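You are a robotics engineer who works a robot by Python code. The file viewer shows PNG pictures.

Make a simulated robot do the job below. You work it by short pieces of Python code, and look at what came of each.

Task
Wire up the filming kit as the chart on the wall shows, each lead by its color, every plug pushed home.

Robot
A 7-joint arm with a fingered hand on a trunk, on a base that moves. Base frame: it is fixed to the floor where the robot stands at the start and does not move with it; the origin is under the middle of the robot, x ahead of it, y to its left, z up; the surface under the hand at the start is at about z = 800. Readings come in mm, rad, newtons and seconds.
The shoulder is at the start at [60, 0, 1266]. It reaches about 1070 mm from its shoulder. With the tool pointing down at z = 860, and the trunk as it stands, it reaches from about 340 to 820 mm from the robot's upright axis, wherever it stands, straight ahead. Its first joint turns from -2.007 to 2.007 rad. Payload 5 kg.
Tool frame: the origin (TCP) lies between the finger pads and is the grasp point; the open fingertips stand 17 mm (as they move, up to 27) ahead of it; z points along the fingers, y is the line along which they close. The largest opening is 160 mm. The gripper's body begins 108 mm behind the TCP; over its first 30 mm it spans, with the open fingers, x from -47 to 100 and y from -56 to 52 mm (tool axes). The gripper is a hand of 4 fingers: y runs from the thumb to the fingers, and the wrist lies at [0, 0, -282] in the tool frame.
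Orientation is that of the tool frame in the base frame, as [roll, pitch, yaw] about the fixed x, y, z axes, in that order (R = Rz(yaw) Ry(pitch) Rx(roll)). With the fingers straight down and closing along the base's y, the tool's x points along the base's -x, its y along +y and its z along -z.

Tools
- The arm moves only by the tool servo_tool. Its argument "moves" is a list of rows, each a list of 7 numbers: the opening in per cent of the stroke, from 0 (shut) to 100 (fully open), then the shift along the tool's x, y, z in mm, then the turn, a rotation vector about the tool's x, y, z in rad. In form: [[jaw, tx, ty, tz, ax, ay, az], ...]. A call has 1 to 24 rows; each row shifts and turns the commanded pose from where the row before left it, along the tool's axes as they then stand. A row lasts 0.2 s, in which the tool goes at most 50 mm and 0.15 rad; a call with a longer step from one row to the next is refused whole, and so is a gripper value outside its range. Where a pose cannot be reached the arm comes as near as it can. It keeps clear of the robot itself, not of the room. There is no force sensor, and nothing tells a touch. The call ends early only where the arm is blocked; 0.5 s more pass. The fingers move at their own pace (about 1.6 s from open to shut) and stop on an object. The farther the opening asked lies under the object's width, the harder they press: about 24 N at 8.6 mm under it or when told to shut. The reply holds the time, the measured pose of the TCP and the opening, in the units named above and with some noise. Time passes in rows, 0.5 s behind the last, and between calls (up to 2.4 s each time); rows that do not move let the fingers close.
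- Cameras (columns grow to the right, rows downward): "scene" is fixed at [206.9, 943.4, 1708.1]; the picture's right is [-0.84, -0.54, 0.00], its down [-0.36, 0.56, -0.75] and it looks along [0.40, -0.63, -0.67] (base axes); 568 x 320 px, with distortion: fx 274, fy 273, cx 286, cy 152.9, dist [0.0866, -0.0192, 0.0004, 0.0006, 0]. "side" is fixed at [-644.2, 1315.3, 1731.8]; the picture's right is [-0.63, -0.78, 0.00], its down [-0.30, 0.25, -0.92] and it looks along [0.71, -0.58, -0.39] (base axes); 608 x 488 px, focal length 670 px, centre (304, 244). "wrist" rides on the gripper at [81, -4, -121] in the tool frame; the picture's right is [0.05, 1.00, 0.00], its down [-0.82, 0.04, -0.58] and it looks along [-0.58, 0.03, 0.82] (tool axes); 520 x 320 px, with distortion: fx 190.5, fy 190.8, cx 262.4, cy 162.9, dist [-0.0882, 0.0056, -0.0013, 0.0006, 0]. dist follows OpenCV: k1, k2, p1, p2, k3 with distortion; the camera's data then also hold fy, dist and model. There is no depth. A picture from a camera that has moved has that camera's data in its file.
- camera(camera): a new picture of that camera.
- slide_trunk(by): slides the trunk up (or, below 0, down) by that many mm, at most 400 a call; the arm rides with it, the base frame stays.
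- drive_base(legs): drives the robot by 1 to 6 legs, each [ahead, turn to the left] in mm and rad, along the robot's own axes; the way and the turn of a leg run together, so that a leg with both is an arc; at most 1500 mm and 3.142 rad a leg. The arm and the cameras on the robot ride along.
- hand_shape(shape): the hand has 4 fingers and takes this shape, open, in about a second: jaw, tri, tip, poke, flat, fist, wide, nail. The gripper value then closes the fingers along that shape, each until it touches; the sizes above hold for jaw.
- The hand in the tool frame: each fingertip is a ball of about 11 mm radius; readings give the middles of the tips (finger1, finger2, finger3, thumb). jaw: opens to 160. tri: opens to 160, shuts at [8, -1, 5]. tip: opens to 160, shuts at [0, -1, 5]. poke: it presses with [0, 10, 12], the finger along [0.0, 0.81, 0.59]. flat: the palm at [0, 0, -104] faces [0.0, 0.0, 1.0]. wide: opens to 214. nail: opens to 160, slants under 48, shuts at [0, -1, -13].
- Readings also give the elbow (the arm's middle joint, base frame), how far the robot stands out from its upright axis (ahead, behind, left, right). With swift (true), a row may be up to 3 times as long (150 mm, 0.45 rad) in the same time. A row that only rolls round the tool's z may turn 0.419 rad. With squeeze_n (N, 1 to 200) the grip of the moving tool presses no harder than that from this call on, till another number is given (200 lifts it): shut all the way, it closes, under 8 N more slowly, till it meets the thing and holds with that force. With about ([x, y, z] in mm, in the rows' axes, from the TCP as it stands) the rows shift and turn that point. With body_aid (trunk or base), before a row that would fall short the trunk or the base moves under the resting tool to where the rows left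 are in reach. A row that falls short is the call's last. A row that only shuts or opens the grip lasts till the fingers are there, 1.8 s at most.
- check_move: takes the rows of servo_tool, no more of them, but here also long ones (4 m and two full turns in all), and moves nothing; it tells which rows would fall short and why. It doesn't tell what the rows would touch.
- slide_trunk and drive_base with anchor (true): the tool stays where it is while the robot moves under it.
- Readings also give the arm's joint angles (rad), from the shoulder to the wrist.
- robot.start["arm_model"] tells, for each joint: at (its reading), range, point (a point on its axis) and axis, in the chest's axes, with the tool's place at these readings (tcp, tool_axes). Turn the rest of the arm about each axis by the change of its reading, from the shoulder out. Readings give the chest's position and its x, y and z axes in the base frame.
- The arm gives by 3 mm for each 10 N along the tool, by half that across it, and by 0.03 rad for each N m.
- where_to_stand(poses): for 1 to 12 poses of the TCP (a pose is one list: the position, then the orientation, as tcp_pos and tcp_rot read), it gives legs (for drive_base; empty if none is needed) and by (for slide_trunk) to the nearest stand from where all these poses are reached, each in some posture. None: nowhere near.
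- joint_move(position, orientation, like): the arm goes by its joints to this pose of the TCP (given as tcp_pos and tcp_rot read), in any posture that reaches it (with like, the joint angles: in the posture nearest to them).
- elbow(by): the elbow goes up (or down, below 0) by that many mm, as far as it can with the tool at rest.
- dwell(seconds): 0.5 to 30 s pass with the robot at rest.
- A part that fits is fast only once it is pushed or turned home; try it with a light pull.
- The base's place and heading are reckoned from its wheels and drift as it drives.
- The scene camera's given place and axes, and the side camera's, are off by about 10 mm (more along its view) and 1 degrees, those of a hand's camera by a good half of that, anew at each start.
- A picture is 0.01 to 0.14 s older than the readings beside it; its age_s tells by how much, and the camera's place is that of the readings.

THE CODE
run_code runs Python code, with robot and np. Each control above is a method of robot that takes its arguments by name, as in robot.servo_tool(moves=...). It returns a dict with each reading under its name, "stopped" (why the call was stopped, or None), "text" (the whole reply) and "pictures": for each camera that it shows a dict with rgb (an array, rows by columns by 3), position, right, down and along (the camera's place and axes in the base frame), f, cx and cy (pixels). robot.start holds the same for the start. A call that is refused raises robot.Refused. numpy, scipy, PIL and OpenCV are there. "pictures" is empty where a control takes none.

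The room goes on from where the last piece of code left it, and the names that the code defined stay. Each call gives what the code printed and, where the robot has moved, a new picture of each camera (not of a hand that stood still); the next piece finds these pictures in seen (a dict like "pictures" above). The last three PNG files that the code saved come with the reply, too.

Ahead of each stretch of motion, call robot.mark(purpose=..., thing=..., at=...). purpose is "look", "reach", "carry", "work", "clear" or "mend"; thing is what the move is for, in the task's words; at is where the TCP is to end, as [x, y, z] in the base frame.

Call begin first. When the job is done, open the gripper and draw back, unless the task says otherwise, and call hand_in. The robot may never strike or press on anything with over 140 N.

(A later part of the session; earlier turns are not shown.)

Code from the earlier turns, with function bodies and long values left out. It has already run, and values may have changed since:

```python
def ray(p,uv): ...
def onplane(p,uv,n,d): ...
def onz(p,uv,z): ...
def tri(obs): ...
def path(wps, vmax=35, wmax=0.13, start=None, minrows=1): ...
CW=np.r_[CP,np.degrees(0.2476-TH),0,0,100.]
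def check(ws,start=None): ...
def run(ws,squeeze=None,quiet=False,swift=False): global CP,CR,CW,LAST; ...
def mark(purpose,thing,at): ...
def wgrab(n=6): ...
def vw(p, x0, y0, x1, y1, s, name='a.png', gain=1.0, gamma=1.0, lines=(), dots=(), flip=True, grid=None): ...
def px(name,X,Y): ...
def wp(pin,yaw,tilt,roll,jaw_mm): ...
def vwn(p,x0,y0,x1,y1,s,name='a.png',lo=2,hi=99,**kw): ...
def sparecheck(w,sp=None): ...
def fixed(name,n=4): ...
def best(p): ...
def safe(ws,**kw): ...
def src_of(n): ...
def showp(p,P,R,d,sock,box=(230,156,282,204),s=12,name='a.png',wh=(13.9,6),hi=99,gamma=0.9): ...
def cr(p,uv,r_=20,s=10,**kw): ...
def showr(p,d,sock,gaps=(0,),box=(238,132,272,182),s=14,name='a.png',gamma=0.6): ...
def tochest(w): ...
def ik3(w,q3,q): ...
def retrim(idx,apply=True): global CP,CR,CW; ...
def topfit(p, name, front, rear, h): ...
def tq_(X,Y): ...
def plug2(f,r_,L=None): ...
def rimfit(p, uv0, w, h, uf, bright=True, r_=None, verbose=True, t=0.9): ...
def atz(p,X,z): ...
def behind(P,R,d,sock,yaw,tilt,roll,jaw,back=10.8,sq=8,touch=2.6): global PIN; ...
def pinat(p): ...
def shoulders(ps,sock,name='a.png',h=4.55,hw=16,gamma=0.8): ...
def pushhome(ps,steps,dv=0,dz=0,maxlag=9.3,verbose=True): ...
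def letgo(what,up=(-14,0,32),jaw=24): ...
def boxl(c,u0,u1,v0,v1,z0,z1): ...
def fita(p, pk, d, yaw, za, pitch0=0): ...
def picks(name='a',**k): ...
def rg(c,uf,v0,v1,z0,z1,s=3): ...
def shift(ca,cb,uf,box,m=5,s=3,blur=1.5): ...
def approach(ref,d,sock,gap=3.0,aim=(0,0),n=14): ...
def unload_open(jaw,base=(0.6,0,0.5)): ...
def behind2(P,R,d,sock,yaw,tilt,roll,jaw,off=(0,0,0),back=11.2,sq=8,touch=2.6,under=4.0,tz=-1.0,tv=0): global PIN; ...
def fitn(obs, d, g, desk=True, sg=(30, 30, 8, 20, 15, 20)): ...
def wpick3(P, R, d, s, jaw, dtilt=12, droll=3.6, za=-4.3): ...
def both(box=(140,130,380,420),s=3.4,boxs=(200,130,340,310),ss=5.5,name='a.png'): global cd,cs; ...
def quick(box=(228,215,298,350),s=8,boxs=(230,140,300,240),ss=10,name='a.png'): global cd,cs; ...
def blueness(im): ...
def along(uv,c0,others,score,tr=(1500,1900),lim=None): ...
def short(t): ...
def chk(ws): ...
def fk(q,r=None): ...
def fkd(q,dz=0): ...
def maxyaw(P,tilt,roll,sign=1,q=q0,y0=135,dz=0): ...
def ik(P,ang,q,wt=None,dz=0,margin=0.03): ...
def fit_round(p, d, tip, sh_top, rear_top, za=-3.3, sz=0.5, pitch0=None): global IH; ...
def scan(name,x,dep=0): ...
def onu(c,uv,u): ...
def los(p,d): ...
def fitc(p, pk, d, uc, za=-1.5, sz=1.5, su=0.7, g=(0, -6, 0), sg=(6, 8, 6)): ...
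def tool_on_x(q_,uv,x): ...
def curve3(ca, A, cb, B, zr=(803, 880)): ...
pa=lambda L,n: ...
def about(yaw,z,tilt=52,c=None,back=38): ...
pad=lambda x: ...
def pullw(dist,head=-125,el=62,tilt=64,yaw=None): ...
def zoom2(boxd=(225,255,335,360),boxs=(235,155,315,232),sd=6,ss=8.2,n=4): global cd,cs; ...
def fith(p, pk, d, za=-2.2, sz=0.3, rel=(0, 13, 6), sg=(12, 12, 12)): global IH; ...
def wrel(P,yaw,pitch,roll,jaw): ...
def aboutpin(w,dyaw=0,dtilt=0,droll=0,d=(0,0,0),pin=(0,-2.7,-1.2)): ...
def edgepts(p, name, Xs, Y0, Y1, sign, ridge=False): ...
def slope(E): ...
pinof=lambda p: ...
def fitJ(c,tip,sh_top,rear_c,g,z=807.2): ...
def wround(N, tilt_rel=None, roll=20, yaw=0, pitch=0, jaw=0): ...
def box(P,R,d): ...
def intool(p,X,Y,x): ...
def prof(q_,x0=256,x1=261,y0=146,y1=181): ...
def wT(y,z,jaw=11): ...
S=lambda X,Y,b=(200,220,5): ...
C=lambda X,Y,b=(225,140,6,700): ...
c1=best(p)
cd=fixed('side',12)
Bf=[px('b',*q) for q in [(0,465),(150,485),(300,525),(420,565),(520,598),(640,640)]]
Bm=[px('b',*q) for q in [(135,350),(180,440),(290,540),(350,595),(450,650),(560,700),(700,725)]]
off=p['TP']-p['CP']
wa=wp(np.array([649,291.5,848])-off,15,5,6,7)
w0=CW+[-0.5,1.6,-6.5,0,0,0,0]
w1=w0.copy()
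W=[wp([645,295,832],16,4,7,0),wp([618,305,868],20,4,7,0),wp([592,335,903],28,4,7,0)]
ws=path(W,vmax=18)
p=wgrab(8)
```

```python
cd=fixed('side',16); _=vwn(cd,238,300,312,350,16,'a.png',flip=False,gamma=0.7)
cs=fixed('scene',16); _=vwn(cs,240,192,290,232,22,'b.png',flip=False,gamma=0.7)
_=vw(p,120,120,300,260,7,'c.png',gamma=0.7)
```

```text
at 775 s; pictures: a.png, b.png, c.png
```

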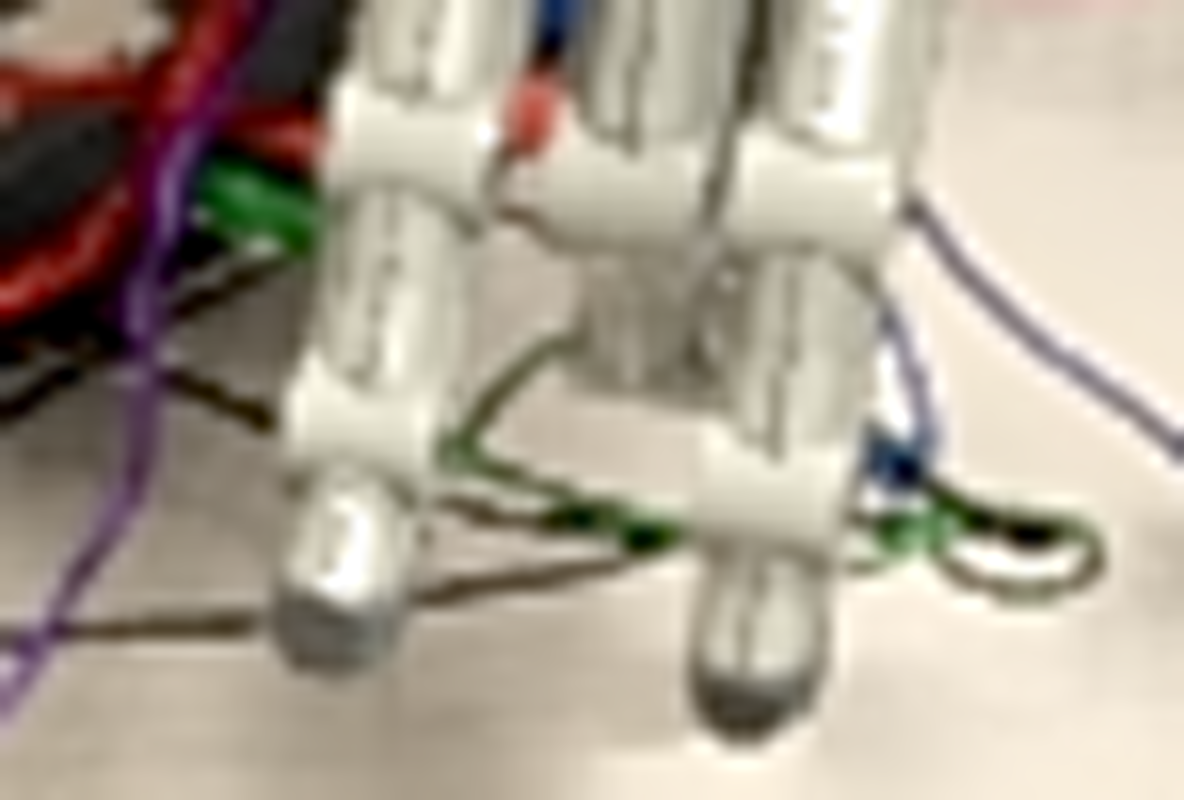

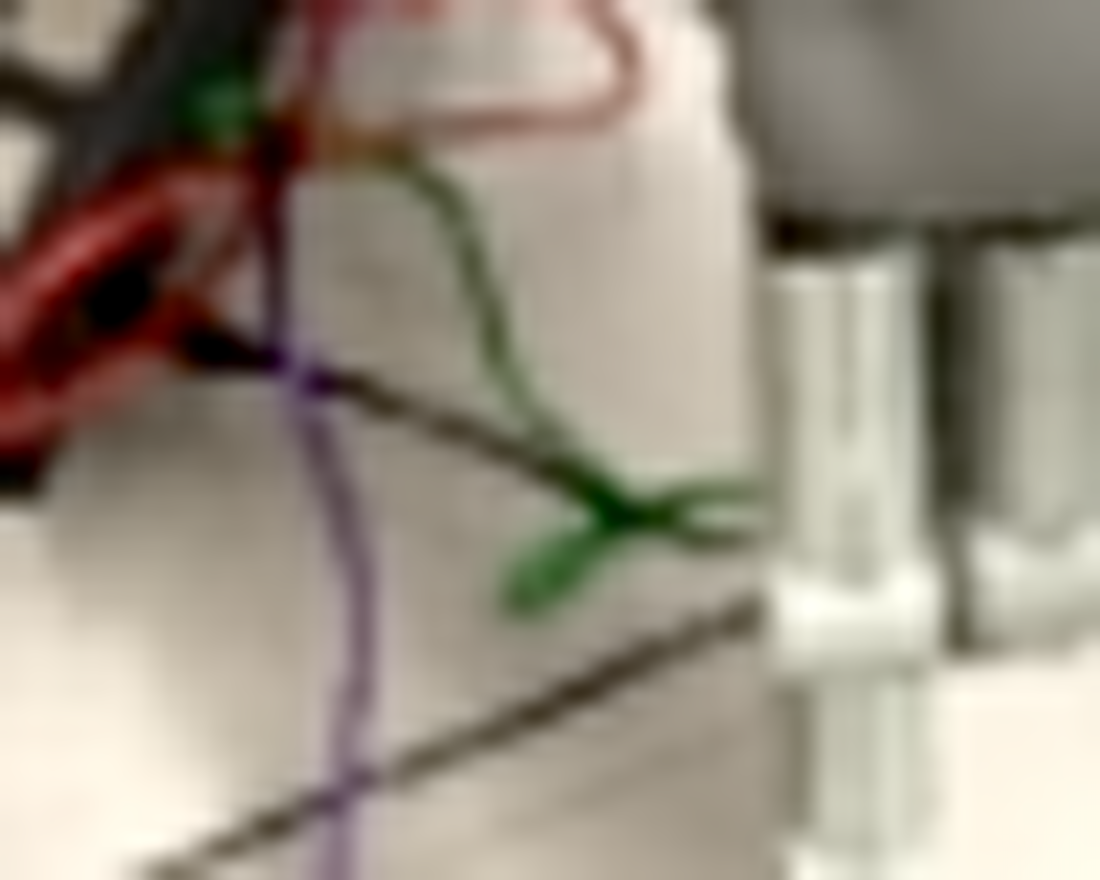

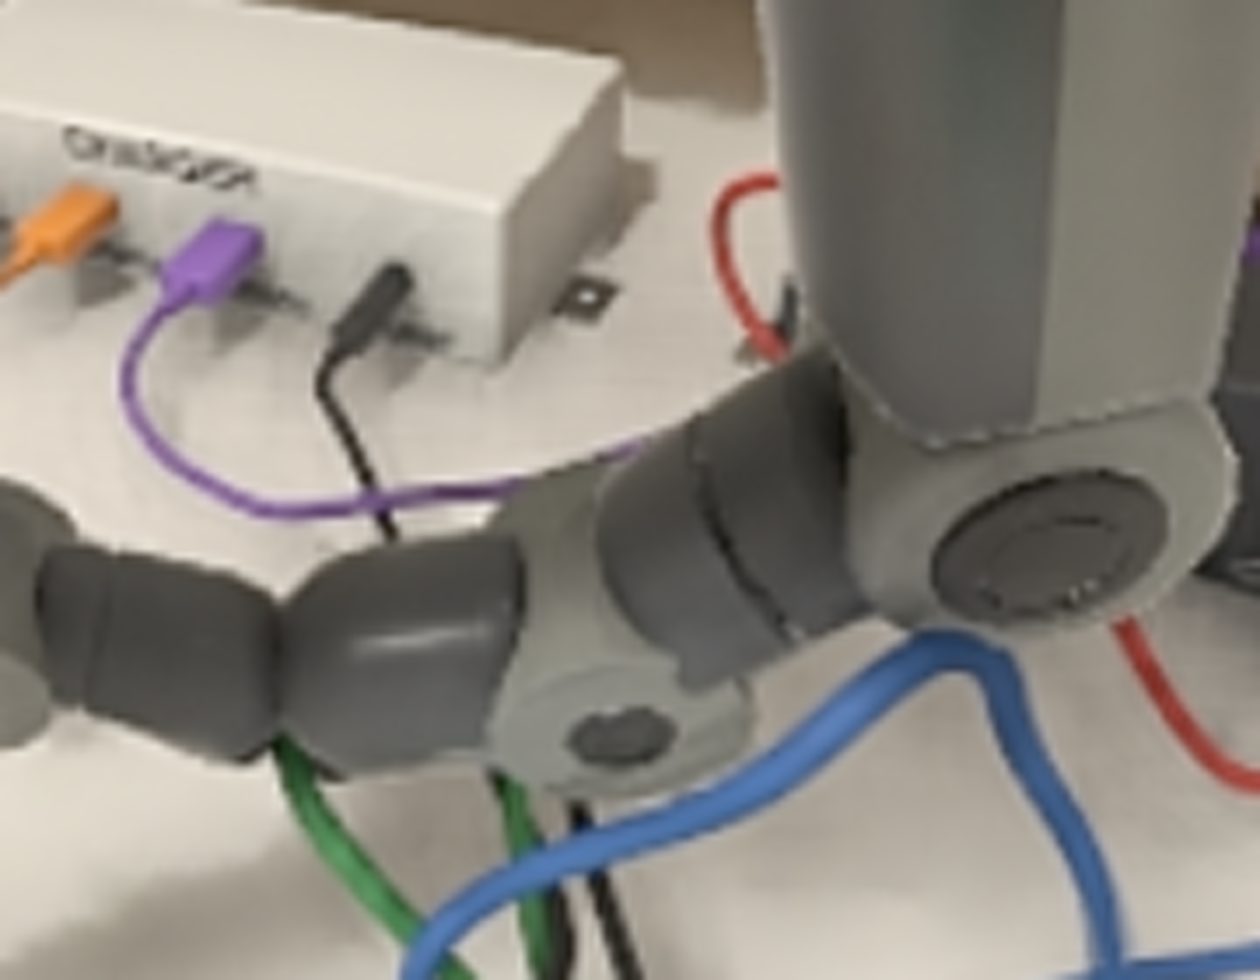

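```python
W=[wp([578,360,922],36,4,7,0),wp([580,398,930],55,4,7,0)]
ws=path(W,vmax=16); print(short(check(ws)),len(ws))
r=safe(ws)
p=wgrab(8); c2=best(p)
_=vw(p,100,0,370,220,5,'a.png',gamma=0.7); quick((200,270,350,400),6,(230,175,320,270),8,'b.png')
```

```text
ok 6
t 776.4 cmd [578.4 399.7 923.7  55.    4.    7.    0. ] err [ 1.  -1.6  1.5] [ 0.12  0.2  -0.15] w 0.0 q [ 0.64  1.32  1.24  2.02 -1.71  1.24 -1.57] tips [-0.5, 8.1, -10.5] [-0.1, -10.0, -11.9]
at 776 s; pictures: scene, wrist, side, a.png, b.png
```

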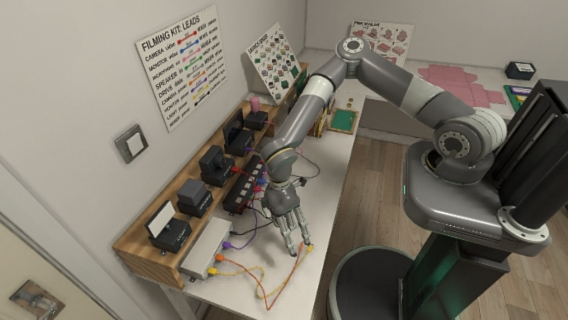

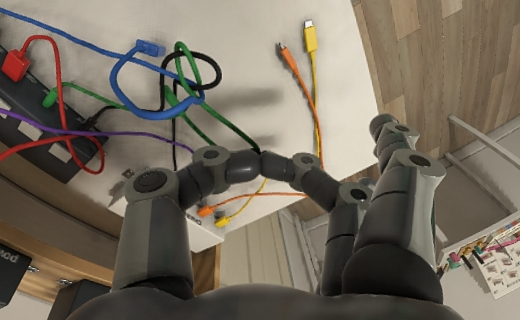

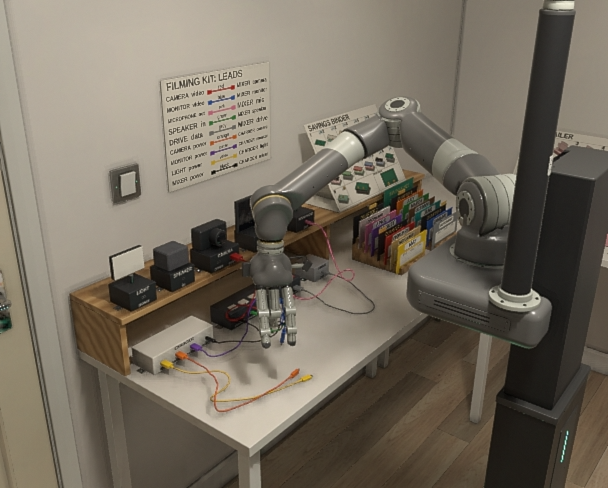

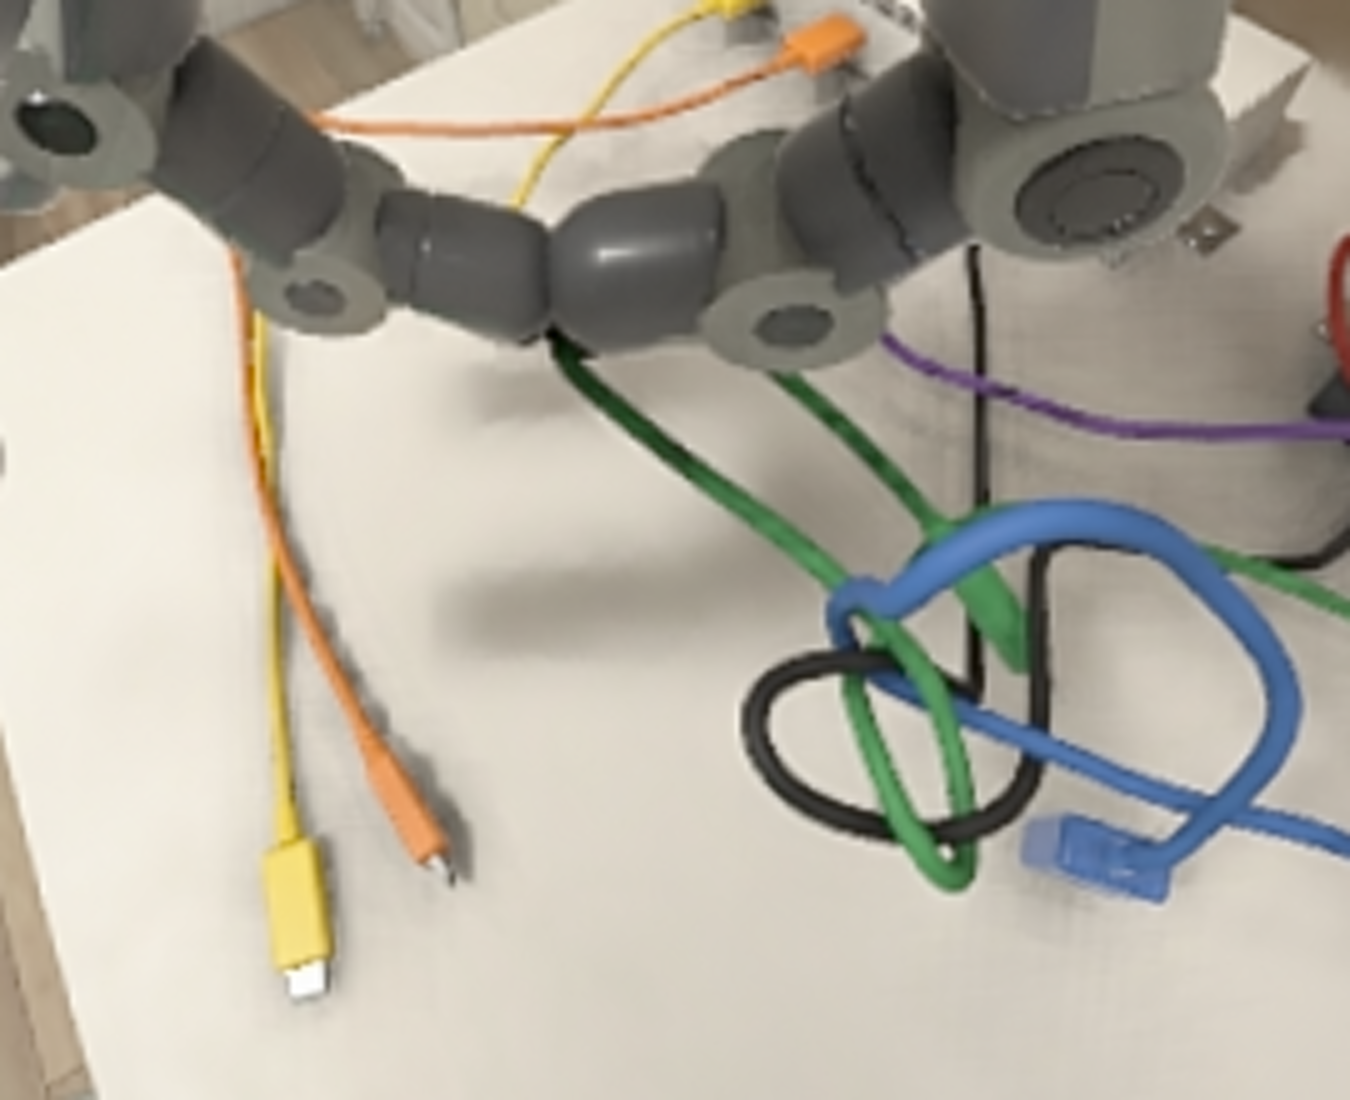

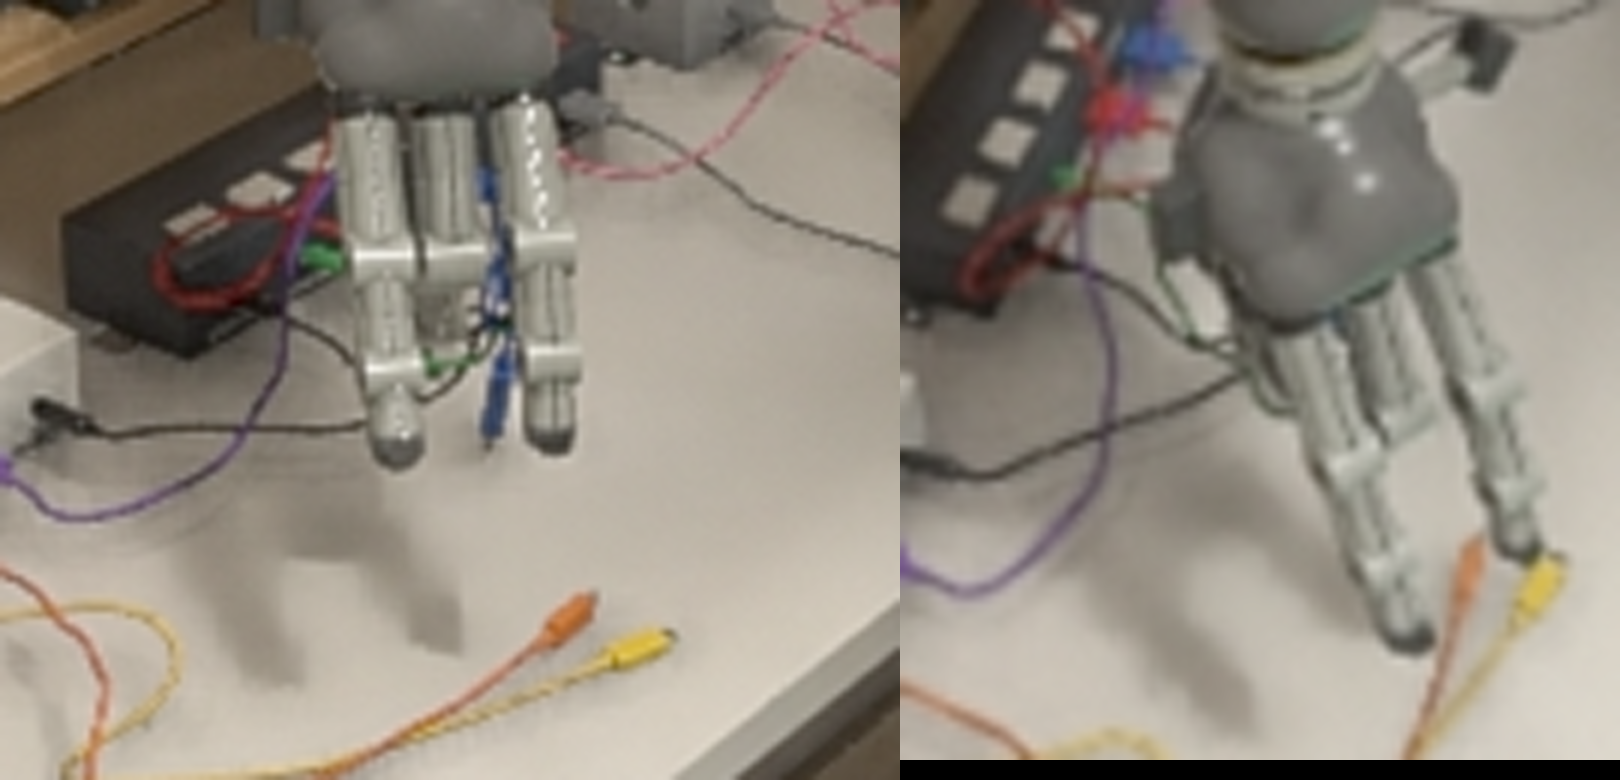

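```python
p=wgrab(24); c2=best(p)
_=vwn(p,95,25,235,150,9,'a.png',gamma=0.6,lo=0.5)
cd=fixed('side',16); _=vwn(cd,245,290,305,352,16,'b.png',flip=False,gamma=0.7)
cs=fixed('scene',16); _=vwn(cs,245,195,295,240,20,'c.png',flip=False,gamma=0.7)
```

```text
at 776 s; pictures: a.png, b.png, c.png
```

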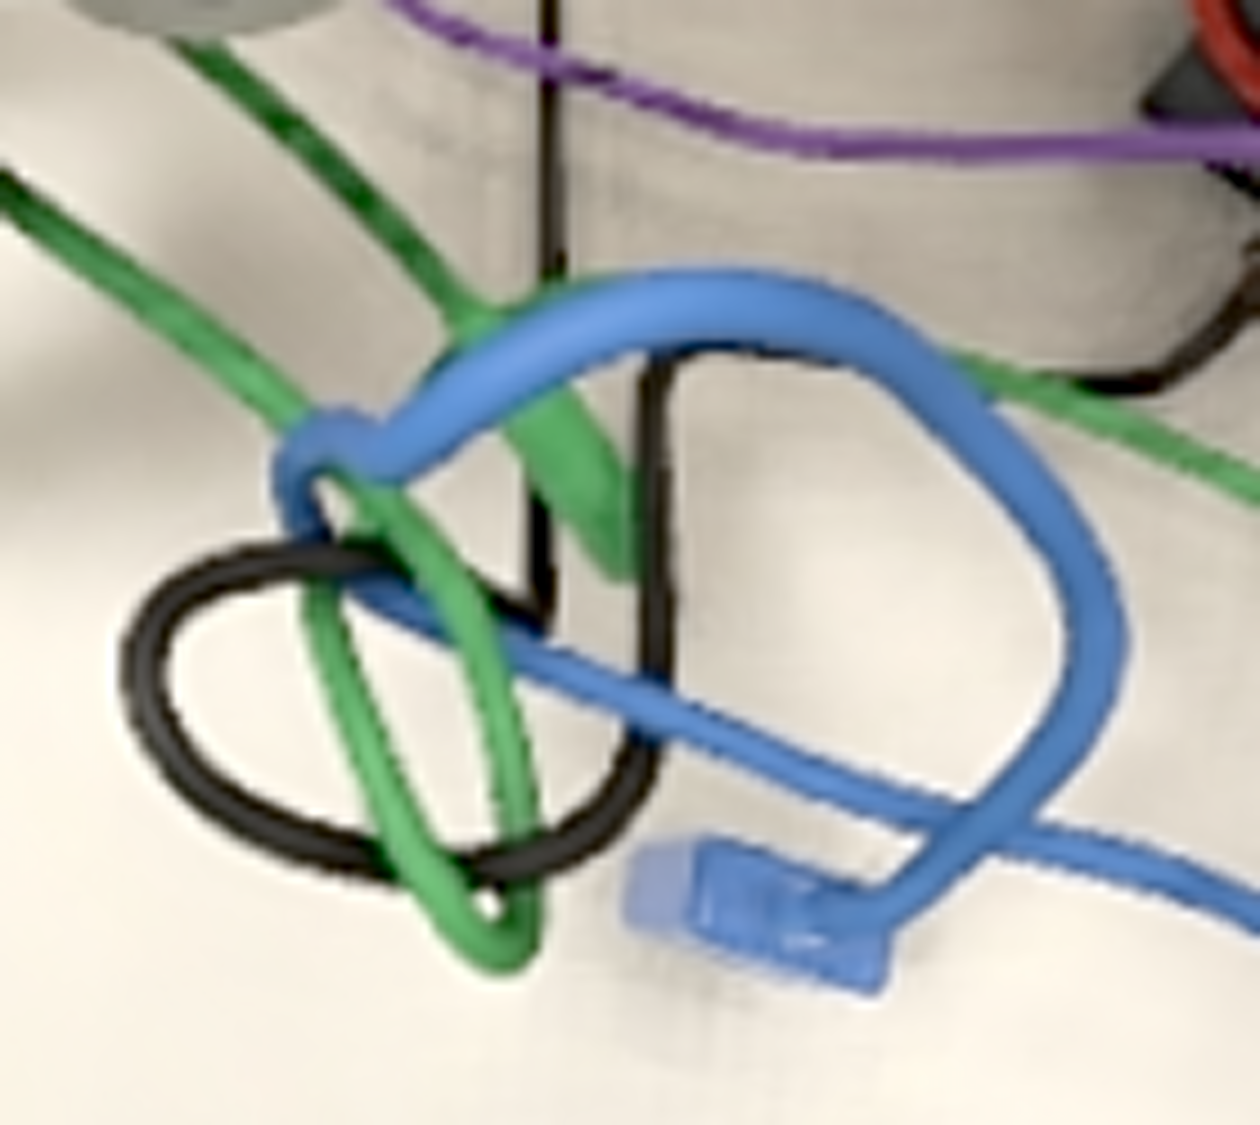

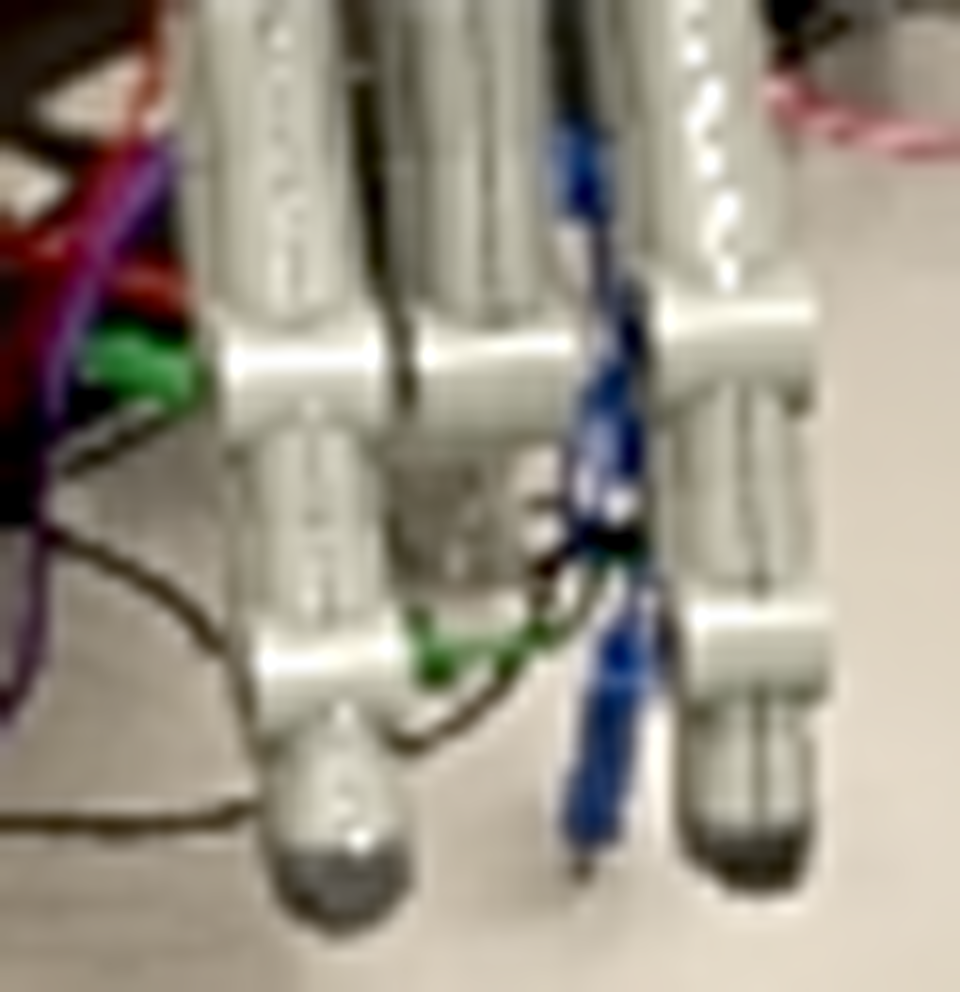

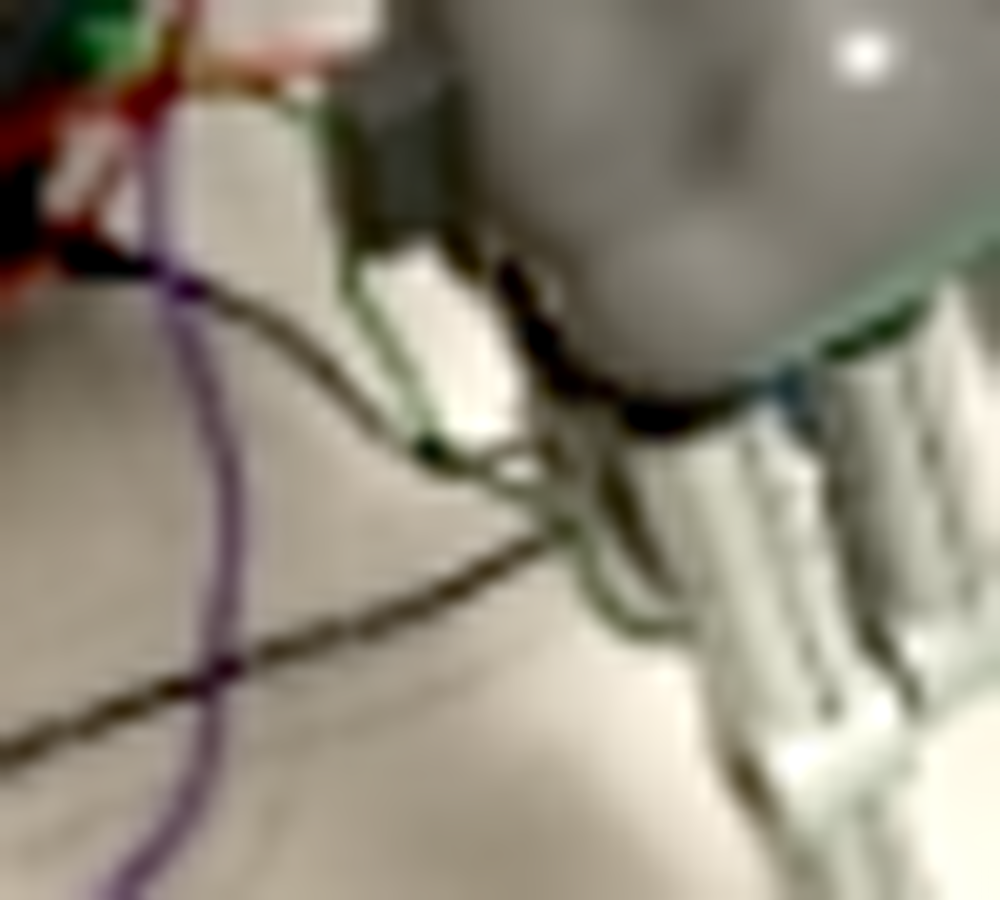

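```python
J,e=tri([(c2,px('a',620,555)),(cd,px('b',435,672))]); print('jack front',J.round(1),e, 'cam',c2['position'].round(0))
for q in [(545,420),(470,325),(330,170),(190,45)]:
    v=ray(c2,px('a',*q)); t=np.arange(120,260,1.); X_=c2['position']+t[:,None]*v; dd=np.linalg.norm(X_-J,axis=1); print(q,'min dist',dd.min().round(1),[ (X_[i].round(0)) for i in np.where(np.diff(np.sign(dd-{545:20,470:34,330:60,190:82}[q[0]])))[0]])
Bm=[px('b',*q) for q in [(380,640),(450,650),(510,642),(560,625),(600,590),(612,555)]]
print(curve3(c2,[px('a',*q) for q in [(600,285),(480,335),(420,390),(320,600),(350,740),(420,880)]],cd,Bm,zr=(830,930)).round(1))
Bs=[px('c',*q) for q in [(310,120),(340,270),(390,370),(430,450),(500,485),(560,510)]]
print(curve3(c2,[px('a',*q) for q in [(1250,490),(1100,410),(960,360),(600,285),(480,335)]],cs,Bs,zr=(810,930)).round(1))
print('blue nose',tri([(c2,px('a',655,885)),(cd,px('b',582,870))]))
print('blue hook',tri([(c2,px('a',330,430)),(cd,px('b',575,470))]))
```

```text
jack front [633.2 323.5 849.9] [array([-0.,  0.]), array([ 0., -0.])] cam [ 539.  312. 1046.]
(545, 420) min dist 15.9 [array([630., 337., 865.]), array([642., 340., 843.])]
(470, 325) min dist 28.7 [array([628., 348., 873.]), array([644., 354., 842.])]
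(330, 170) min dist 51.7 [array([619., 364., 893.]), array([646., 381., 841.])]
(190, 45) min dist 72.7 [array([609., 376., 908.]), array([641., 405., 846.])]
[[643.2 343.4 871.5   6. ]
 [629.  346.9 870.8   1.7]
 [619.6 346.2 870.5   0. ]
 [591.9 334.1 884.2   0. ]
 [585.6 323.6 885.2   3.8]
 [584.7 312.1 878.2   7.1]]
[[704.  284.3 840.    0. ]
 [693.6 301.7 846.    0. ]
 [681.9 315.6 851.    0. ]
 [649.3 345.2 861.2   0. ]
 [633.3 348.6 862.5   0. ]]
blue nose (array([628.063, 294.67 , 801.725]), [array([ 0.2, -0.7]), array([-0.3, -0.1])])
blue hook (array([592.447, 339.789, 909.125]), [array([ 0.7, -1.4]), array([-0.4, -0.2])])
at 776 s; pictures: none, as the robot has not moved
```

```python
W=[wp([585,430,975],66,14,7,0),wp([585,475,1040],80,28,6,0)]
ws=path(W,vmax=18); print(short(check(ws)),len(ws),[np.linalg.norm(w[:3]-[742,247,826]).round() for w in W])
r=safe(ws)
p=wgrab(8); c2=best(p)
_=vw(p,100,0,370,220,5,'a.png',gamma=0.7); quick((190,250,330,390),6,(230,175,320,280),8,'b.png')
```

```text
ok 9 [np.float64(283.0), np.float64(349.0)]
t 778.7 cmd [ 583.5  478.4 1034.4   80.    28.     6.     0. ] err [ 2.1 -1.7 -0.1] [-0.03  0.07 -0.04] w 0.0 q [ 0.77  1.39  1.49  2.09 -1.59  1.1  -1.98] tips [-0.5, 8.1, -10.5] [0.1, -10.7, -11.9]
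at 780 s; pictures: scene, wrist, side, a.png, b.png
```

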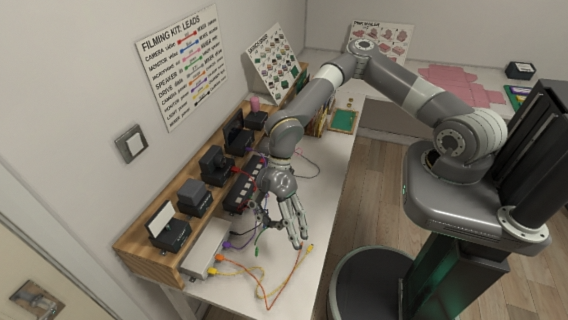

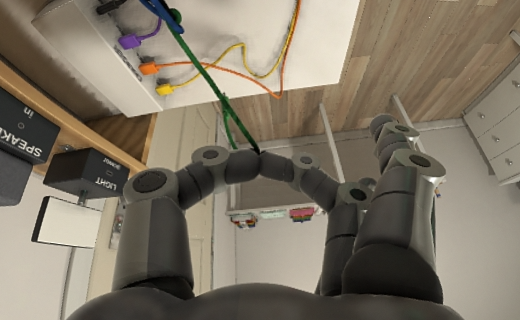

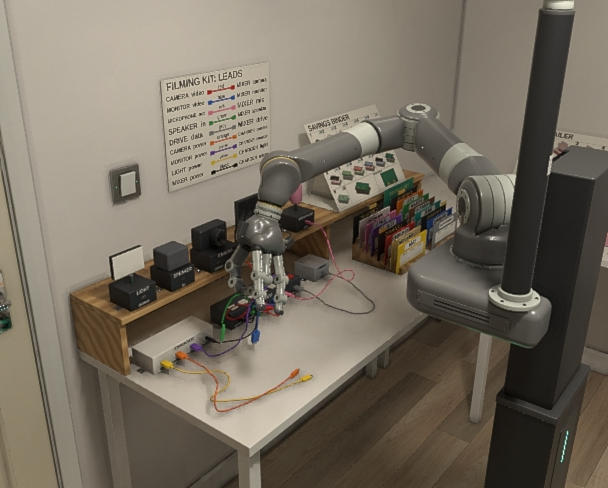

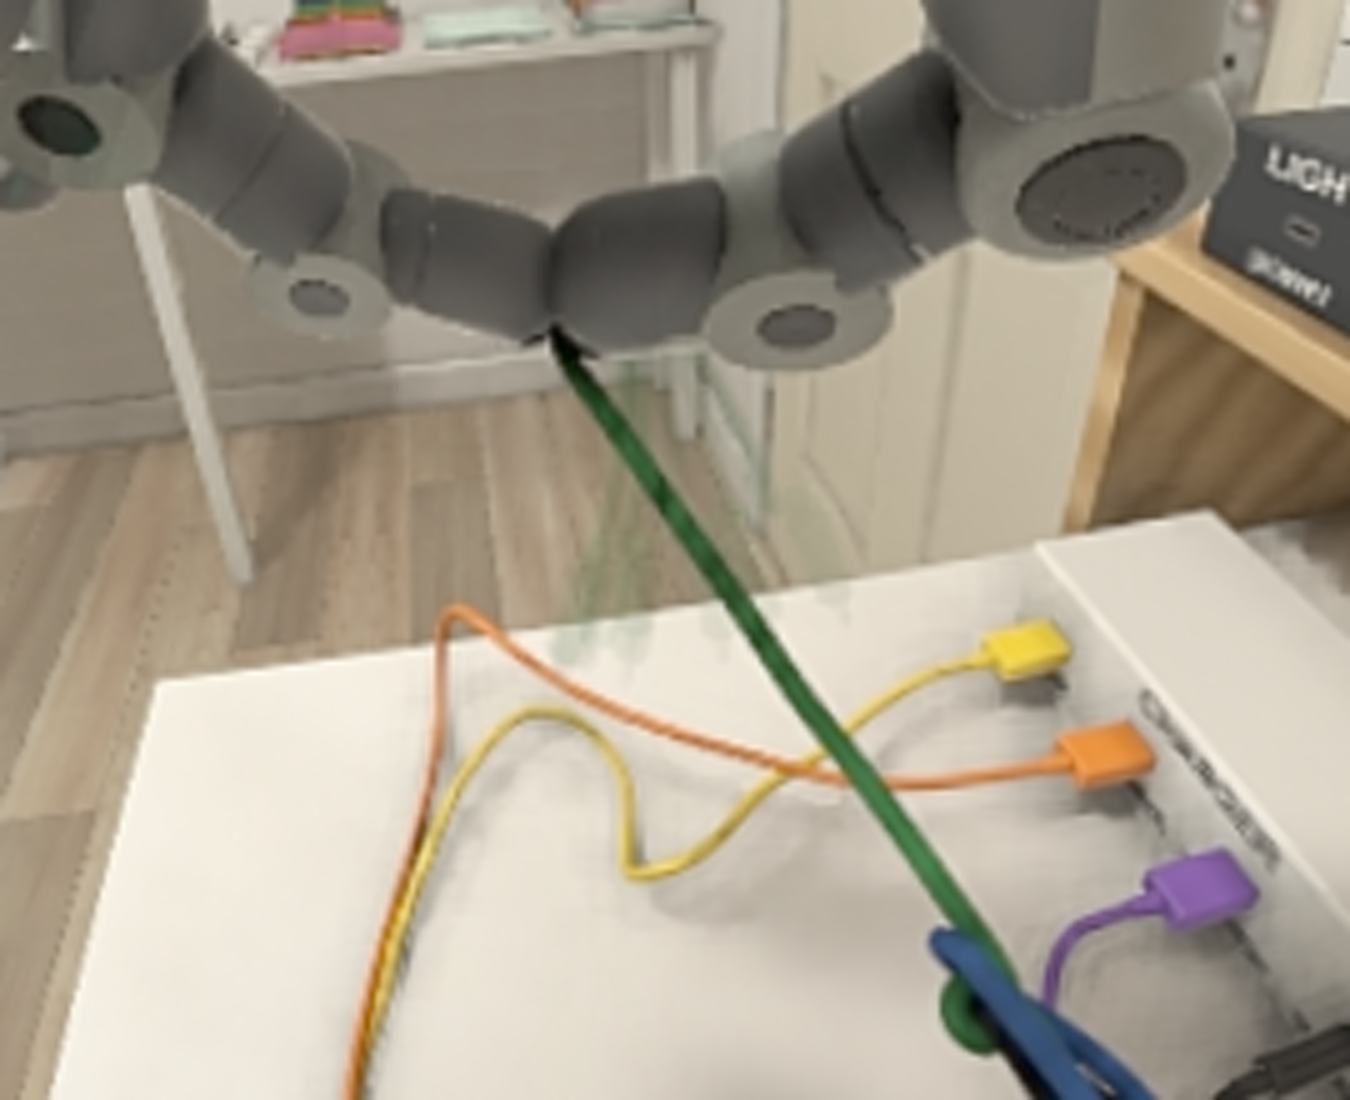

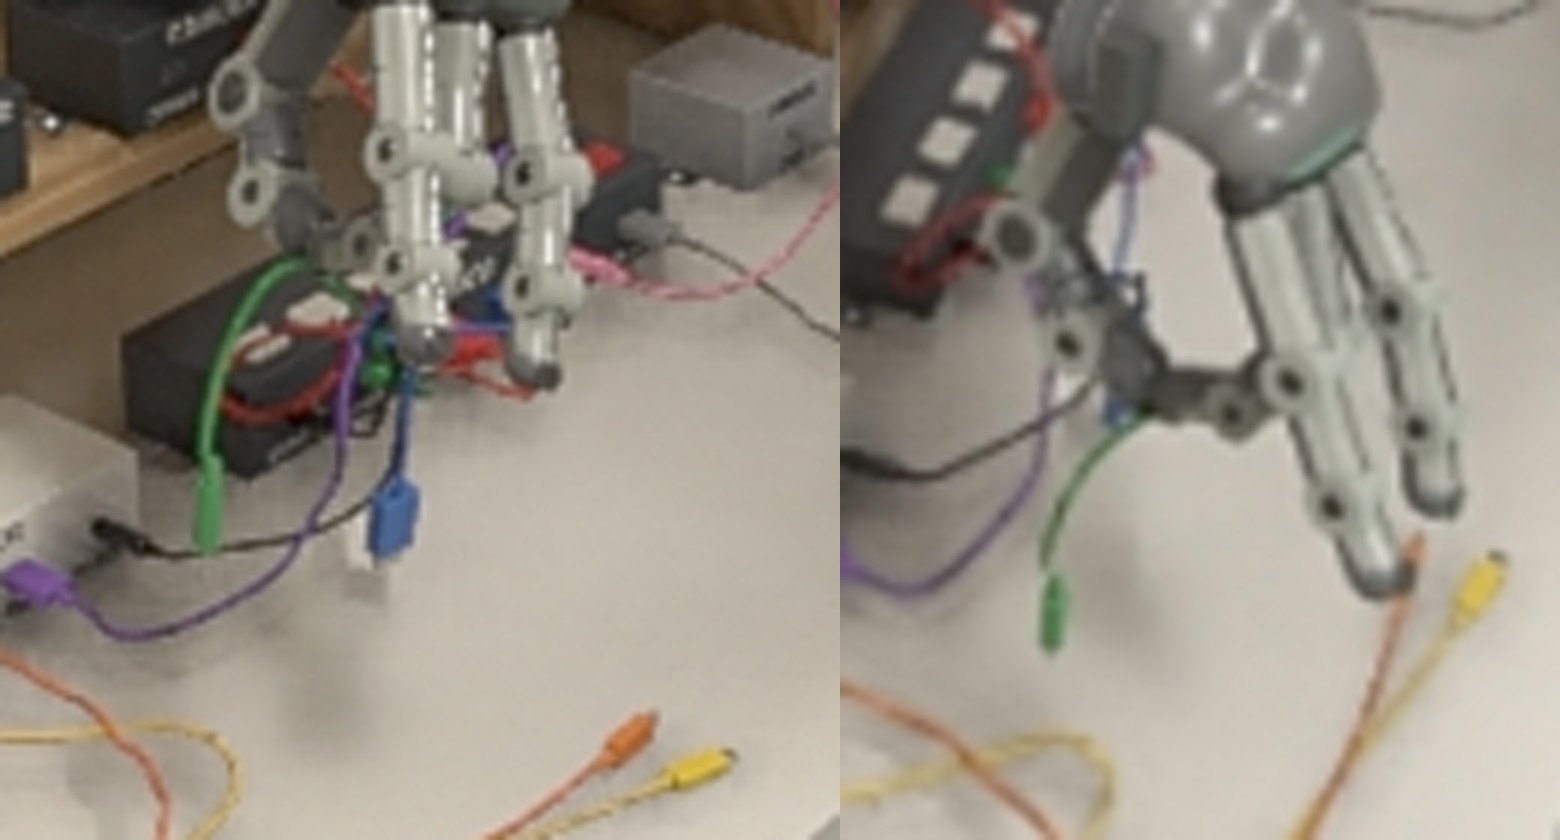

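```python
p=wgrab(16); c2=best(p); cd=fixed('side',16); cs=fixed('scene',16)
_=vwn(cd,212,280,290,355,14,'a.png',flip=False,gamma=0.7); _=vwn(cs,240,190,290,265,14,'b.png',flip=False,gamma=0.7); _=vw(p,120,0,290,160,6,'c.png',gamma=0.6)
```

```text
at 784 s; pictures: a.png, b.png, c.png
```

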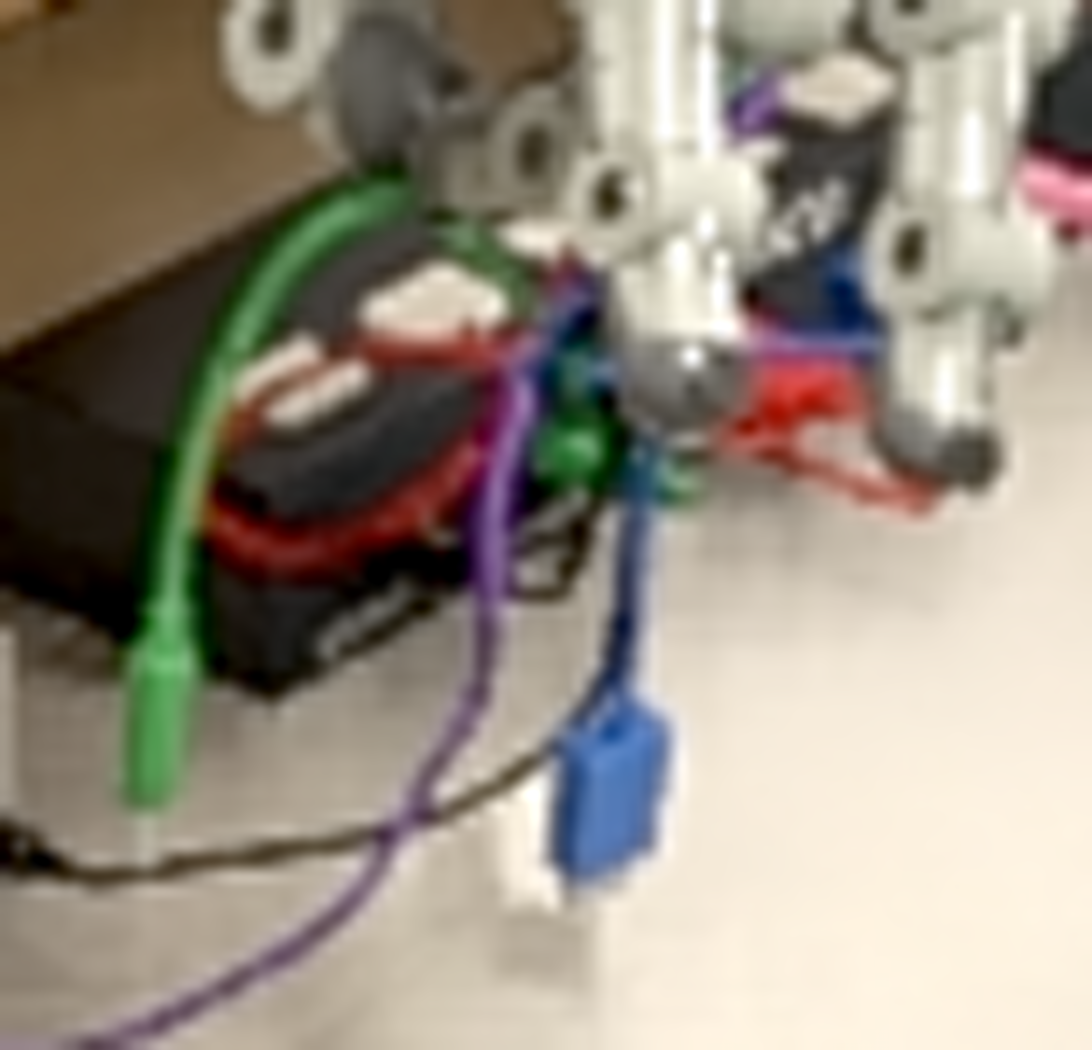

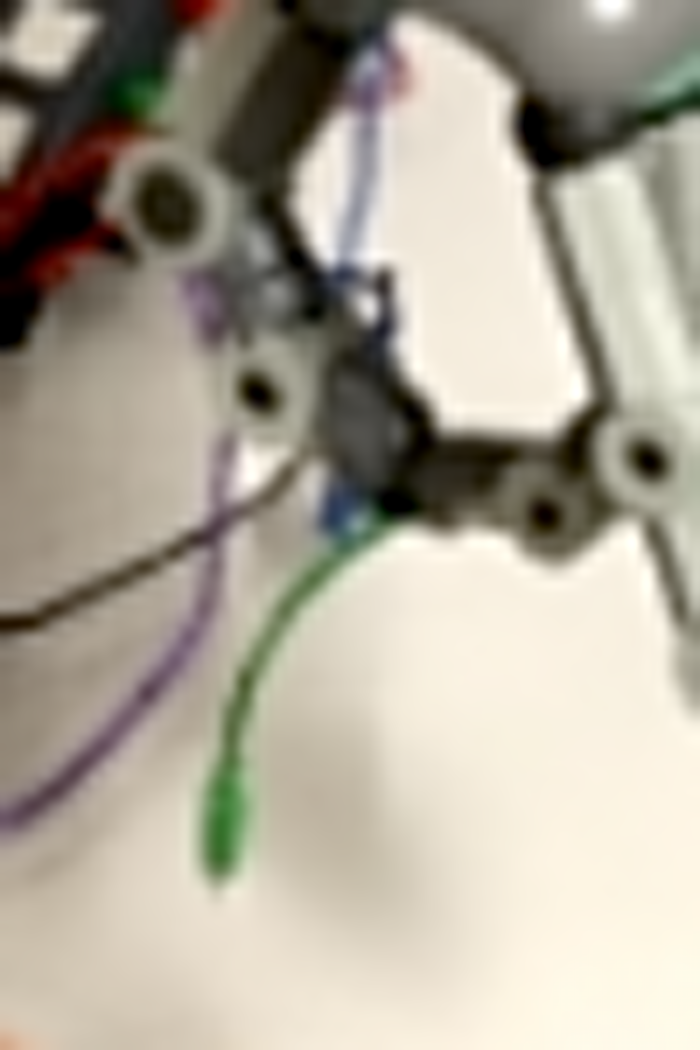

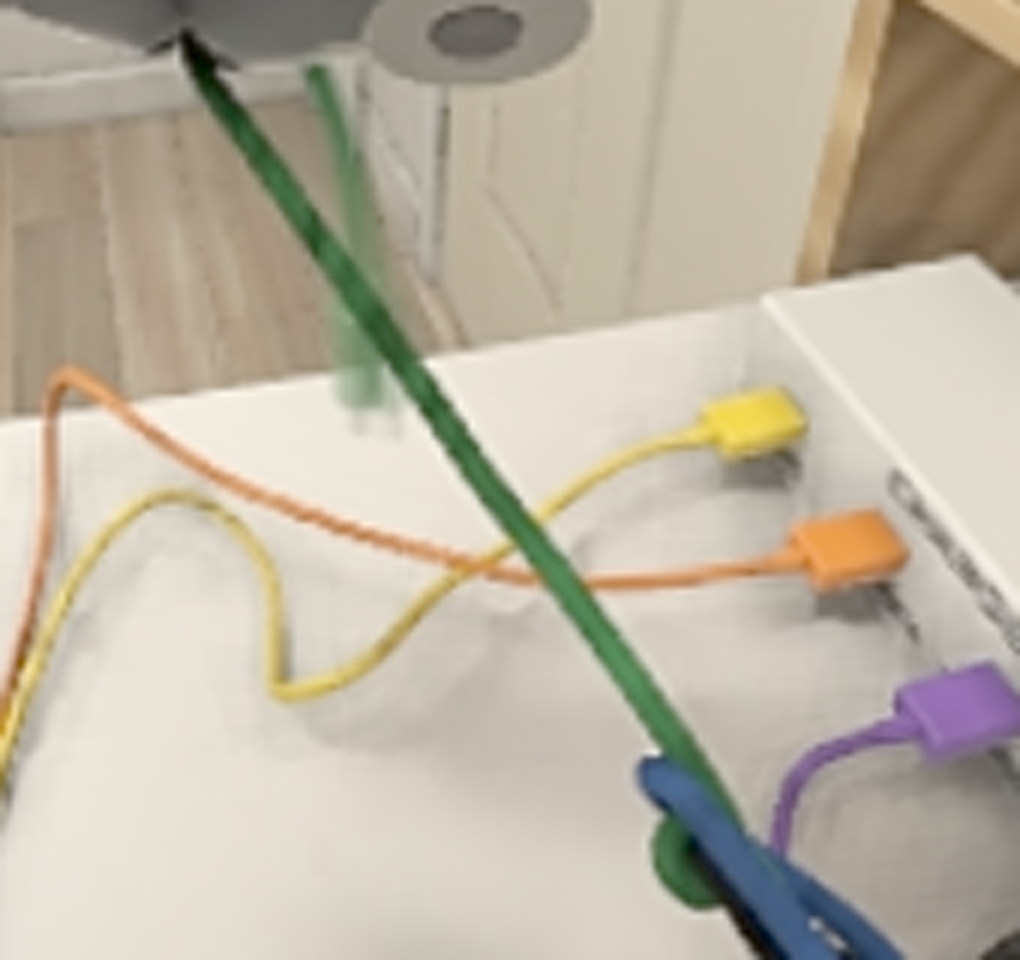

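```python
print('jack shoulder',tri([(cd,px('a',150,805)),(cs,px('b',217,880)),(c2,px('c',365,405))]))
print('blue shoulder',tri([(cd,px('a',600,865)),(cs,px('b',340,520))]))
print('hook',tri([(cd,px('a',560,310)),(c2,px('c',655,770))]))
K=onplane(c2,px('c',700,830),[0,0,1],965); print(K)
for z in (850,870,890): print(z,np.array(onz(cd,px('a',590,890),z)).ravel().round(0))
```

```text
jack shoulder (array([622.652, 509.095, 923.277]), [array([-0.1,  1. ]), array([ 0.6, -0.6]), array([-1.3,  1.6])])
blue shoulder (array([659.036, 363.082, 829.375]), [array([-0.6,  0.2]), array([ 0.4, -0.3])])
hook (array([625.171, 404.561, 971.712]), [array([0.2, 0.1]), array([-0.7,  0.8])])
[628.988 399.716 965.   ]
850 [632. 393. 850.]
870 [611. 417. 870.]
890 [589. 441. 890.]
at 784 s; pictures: none, as the robot has not moved
```

```python
W=[wp([578,452,985],80,20,6,0),wp([570,436,938],80,12,6,0)]
W2=[wp([570,428,924],80,10,6,0),wp([571,402,897],80,8,6,0),wp([573,372,862],80,6,6,0)]
ws=path(W,vmax=20); ws2=path(W2,start=W[-1],vmax=18); print(short(check(ws+ws2)),len(ws),len(ws2))
mark('carry','green lead',W2[-1]); r=safe(ws+ws2)
p=wgrab(8); c2=best(p)
_=vw(p,60,0,370,220,4,'a.png',gamma=0.7); quick((190,270,330,400),6,(230,175,320,280),8,'b.png')
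```

```text
ok 7 7
t 787.1 cmd [571.  373.  855.7  80.    6.    6.    0. ] err [ 1.  -1.3  1.5] [ 0.09 -0.11 -0.16] w 0.0 q [ 0.65  1.39  1.11  2.01 -1.78  1.15 -1.99] tips [-0.5, 8.1, -10.5] [0.2, -9.7, -11.9]
at 787 s; pictures: scene, wrist, side, a.png, b.png
```

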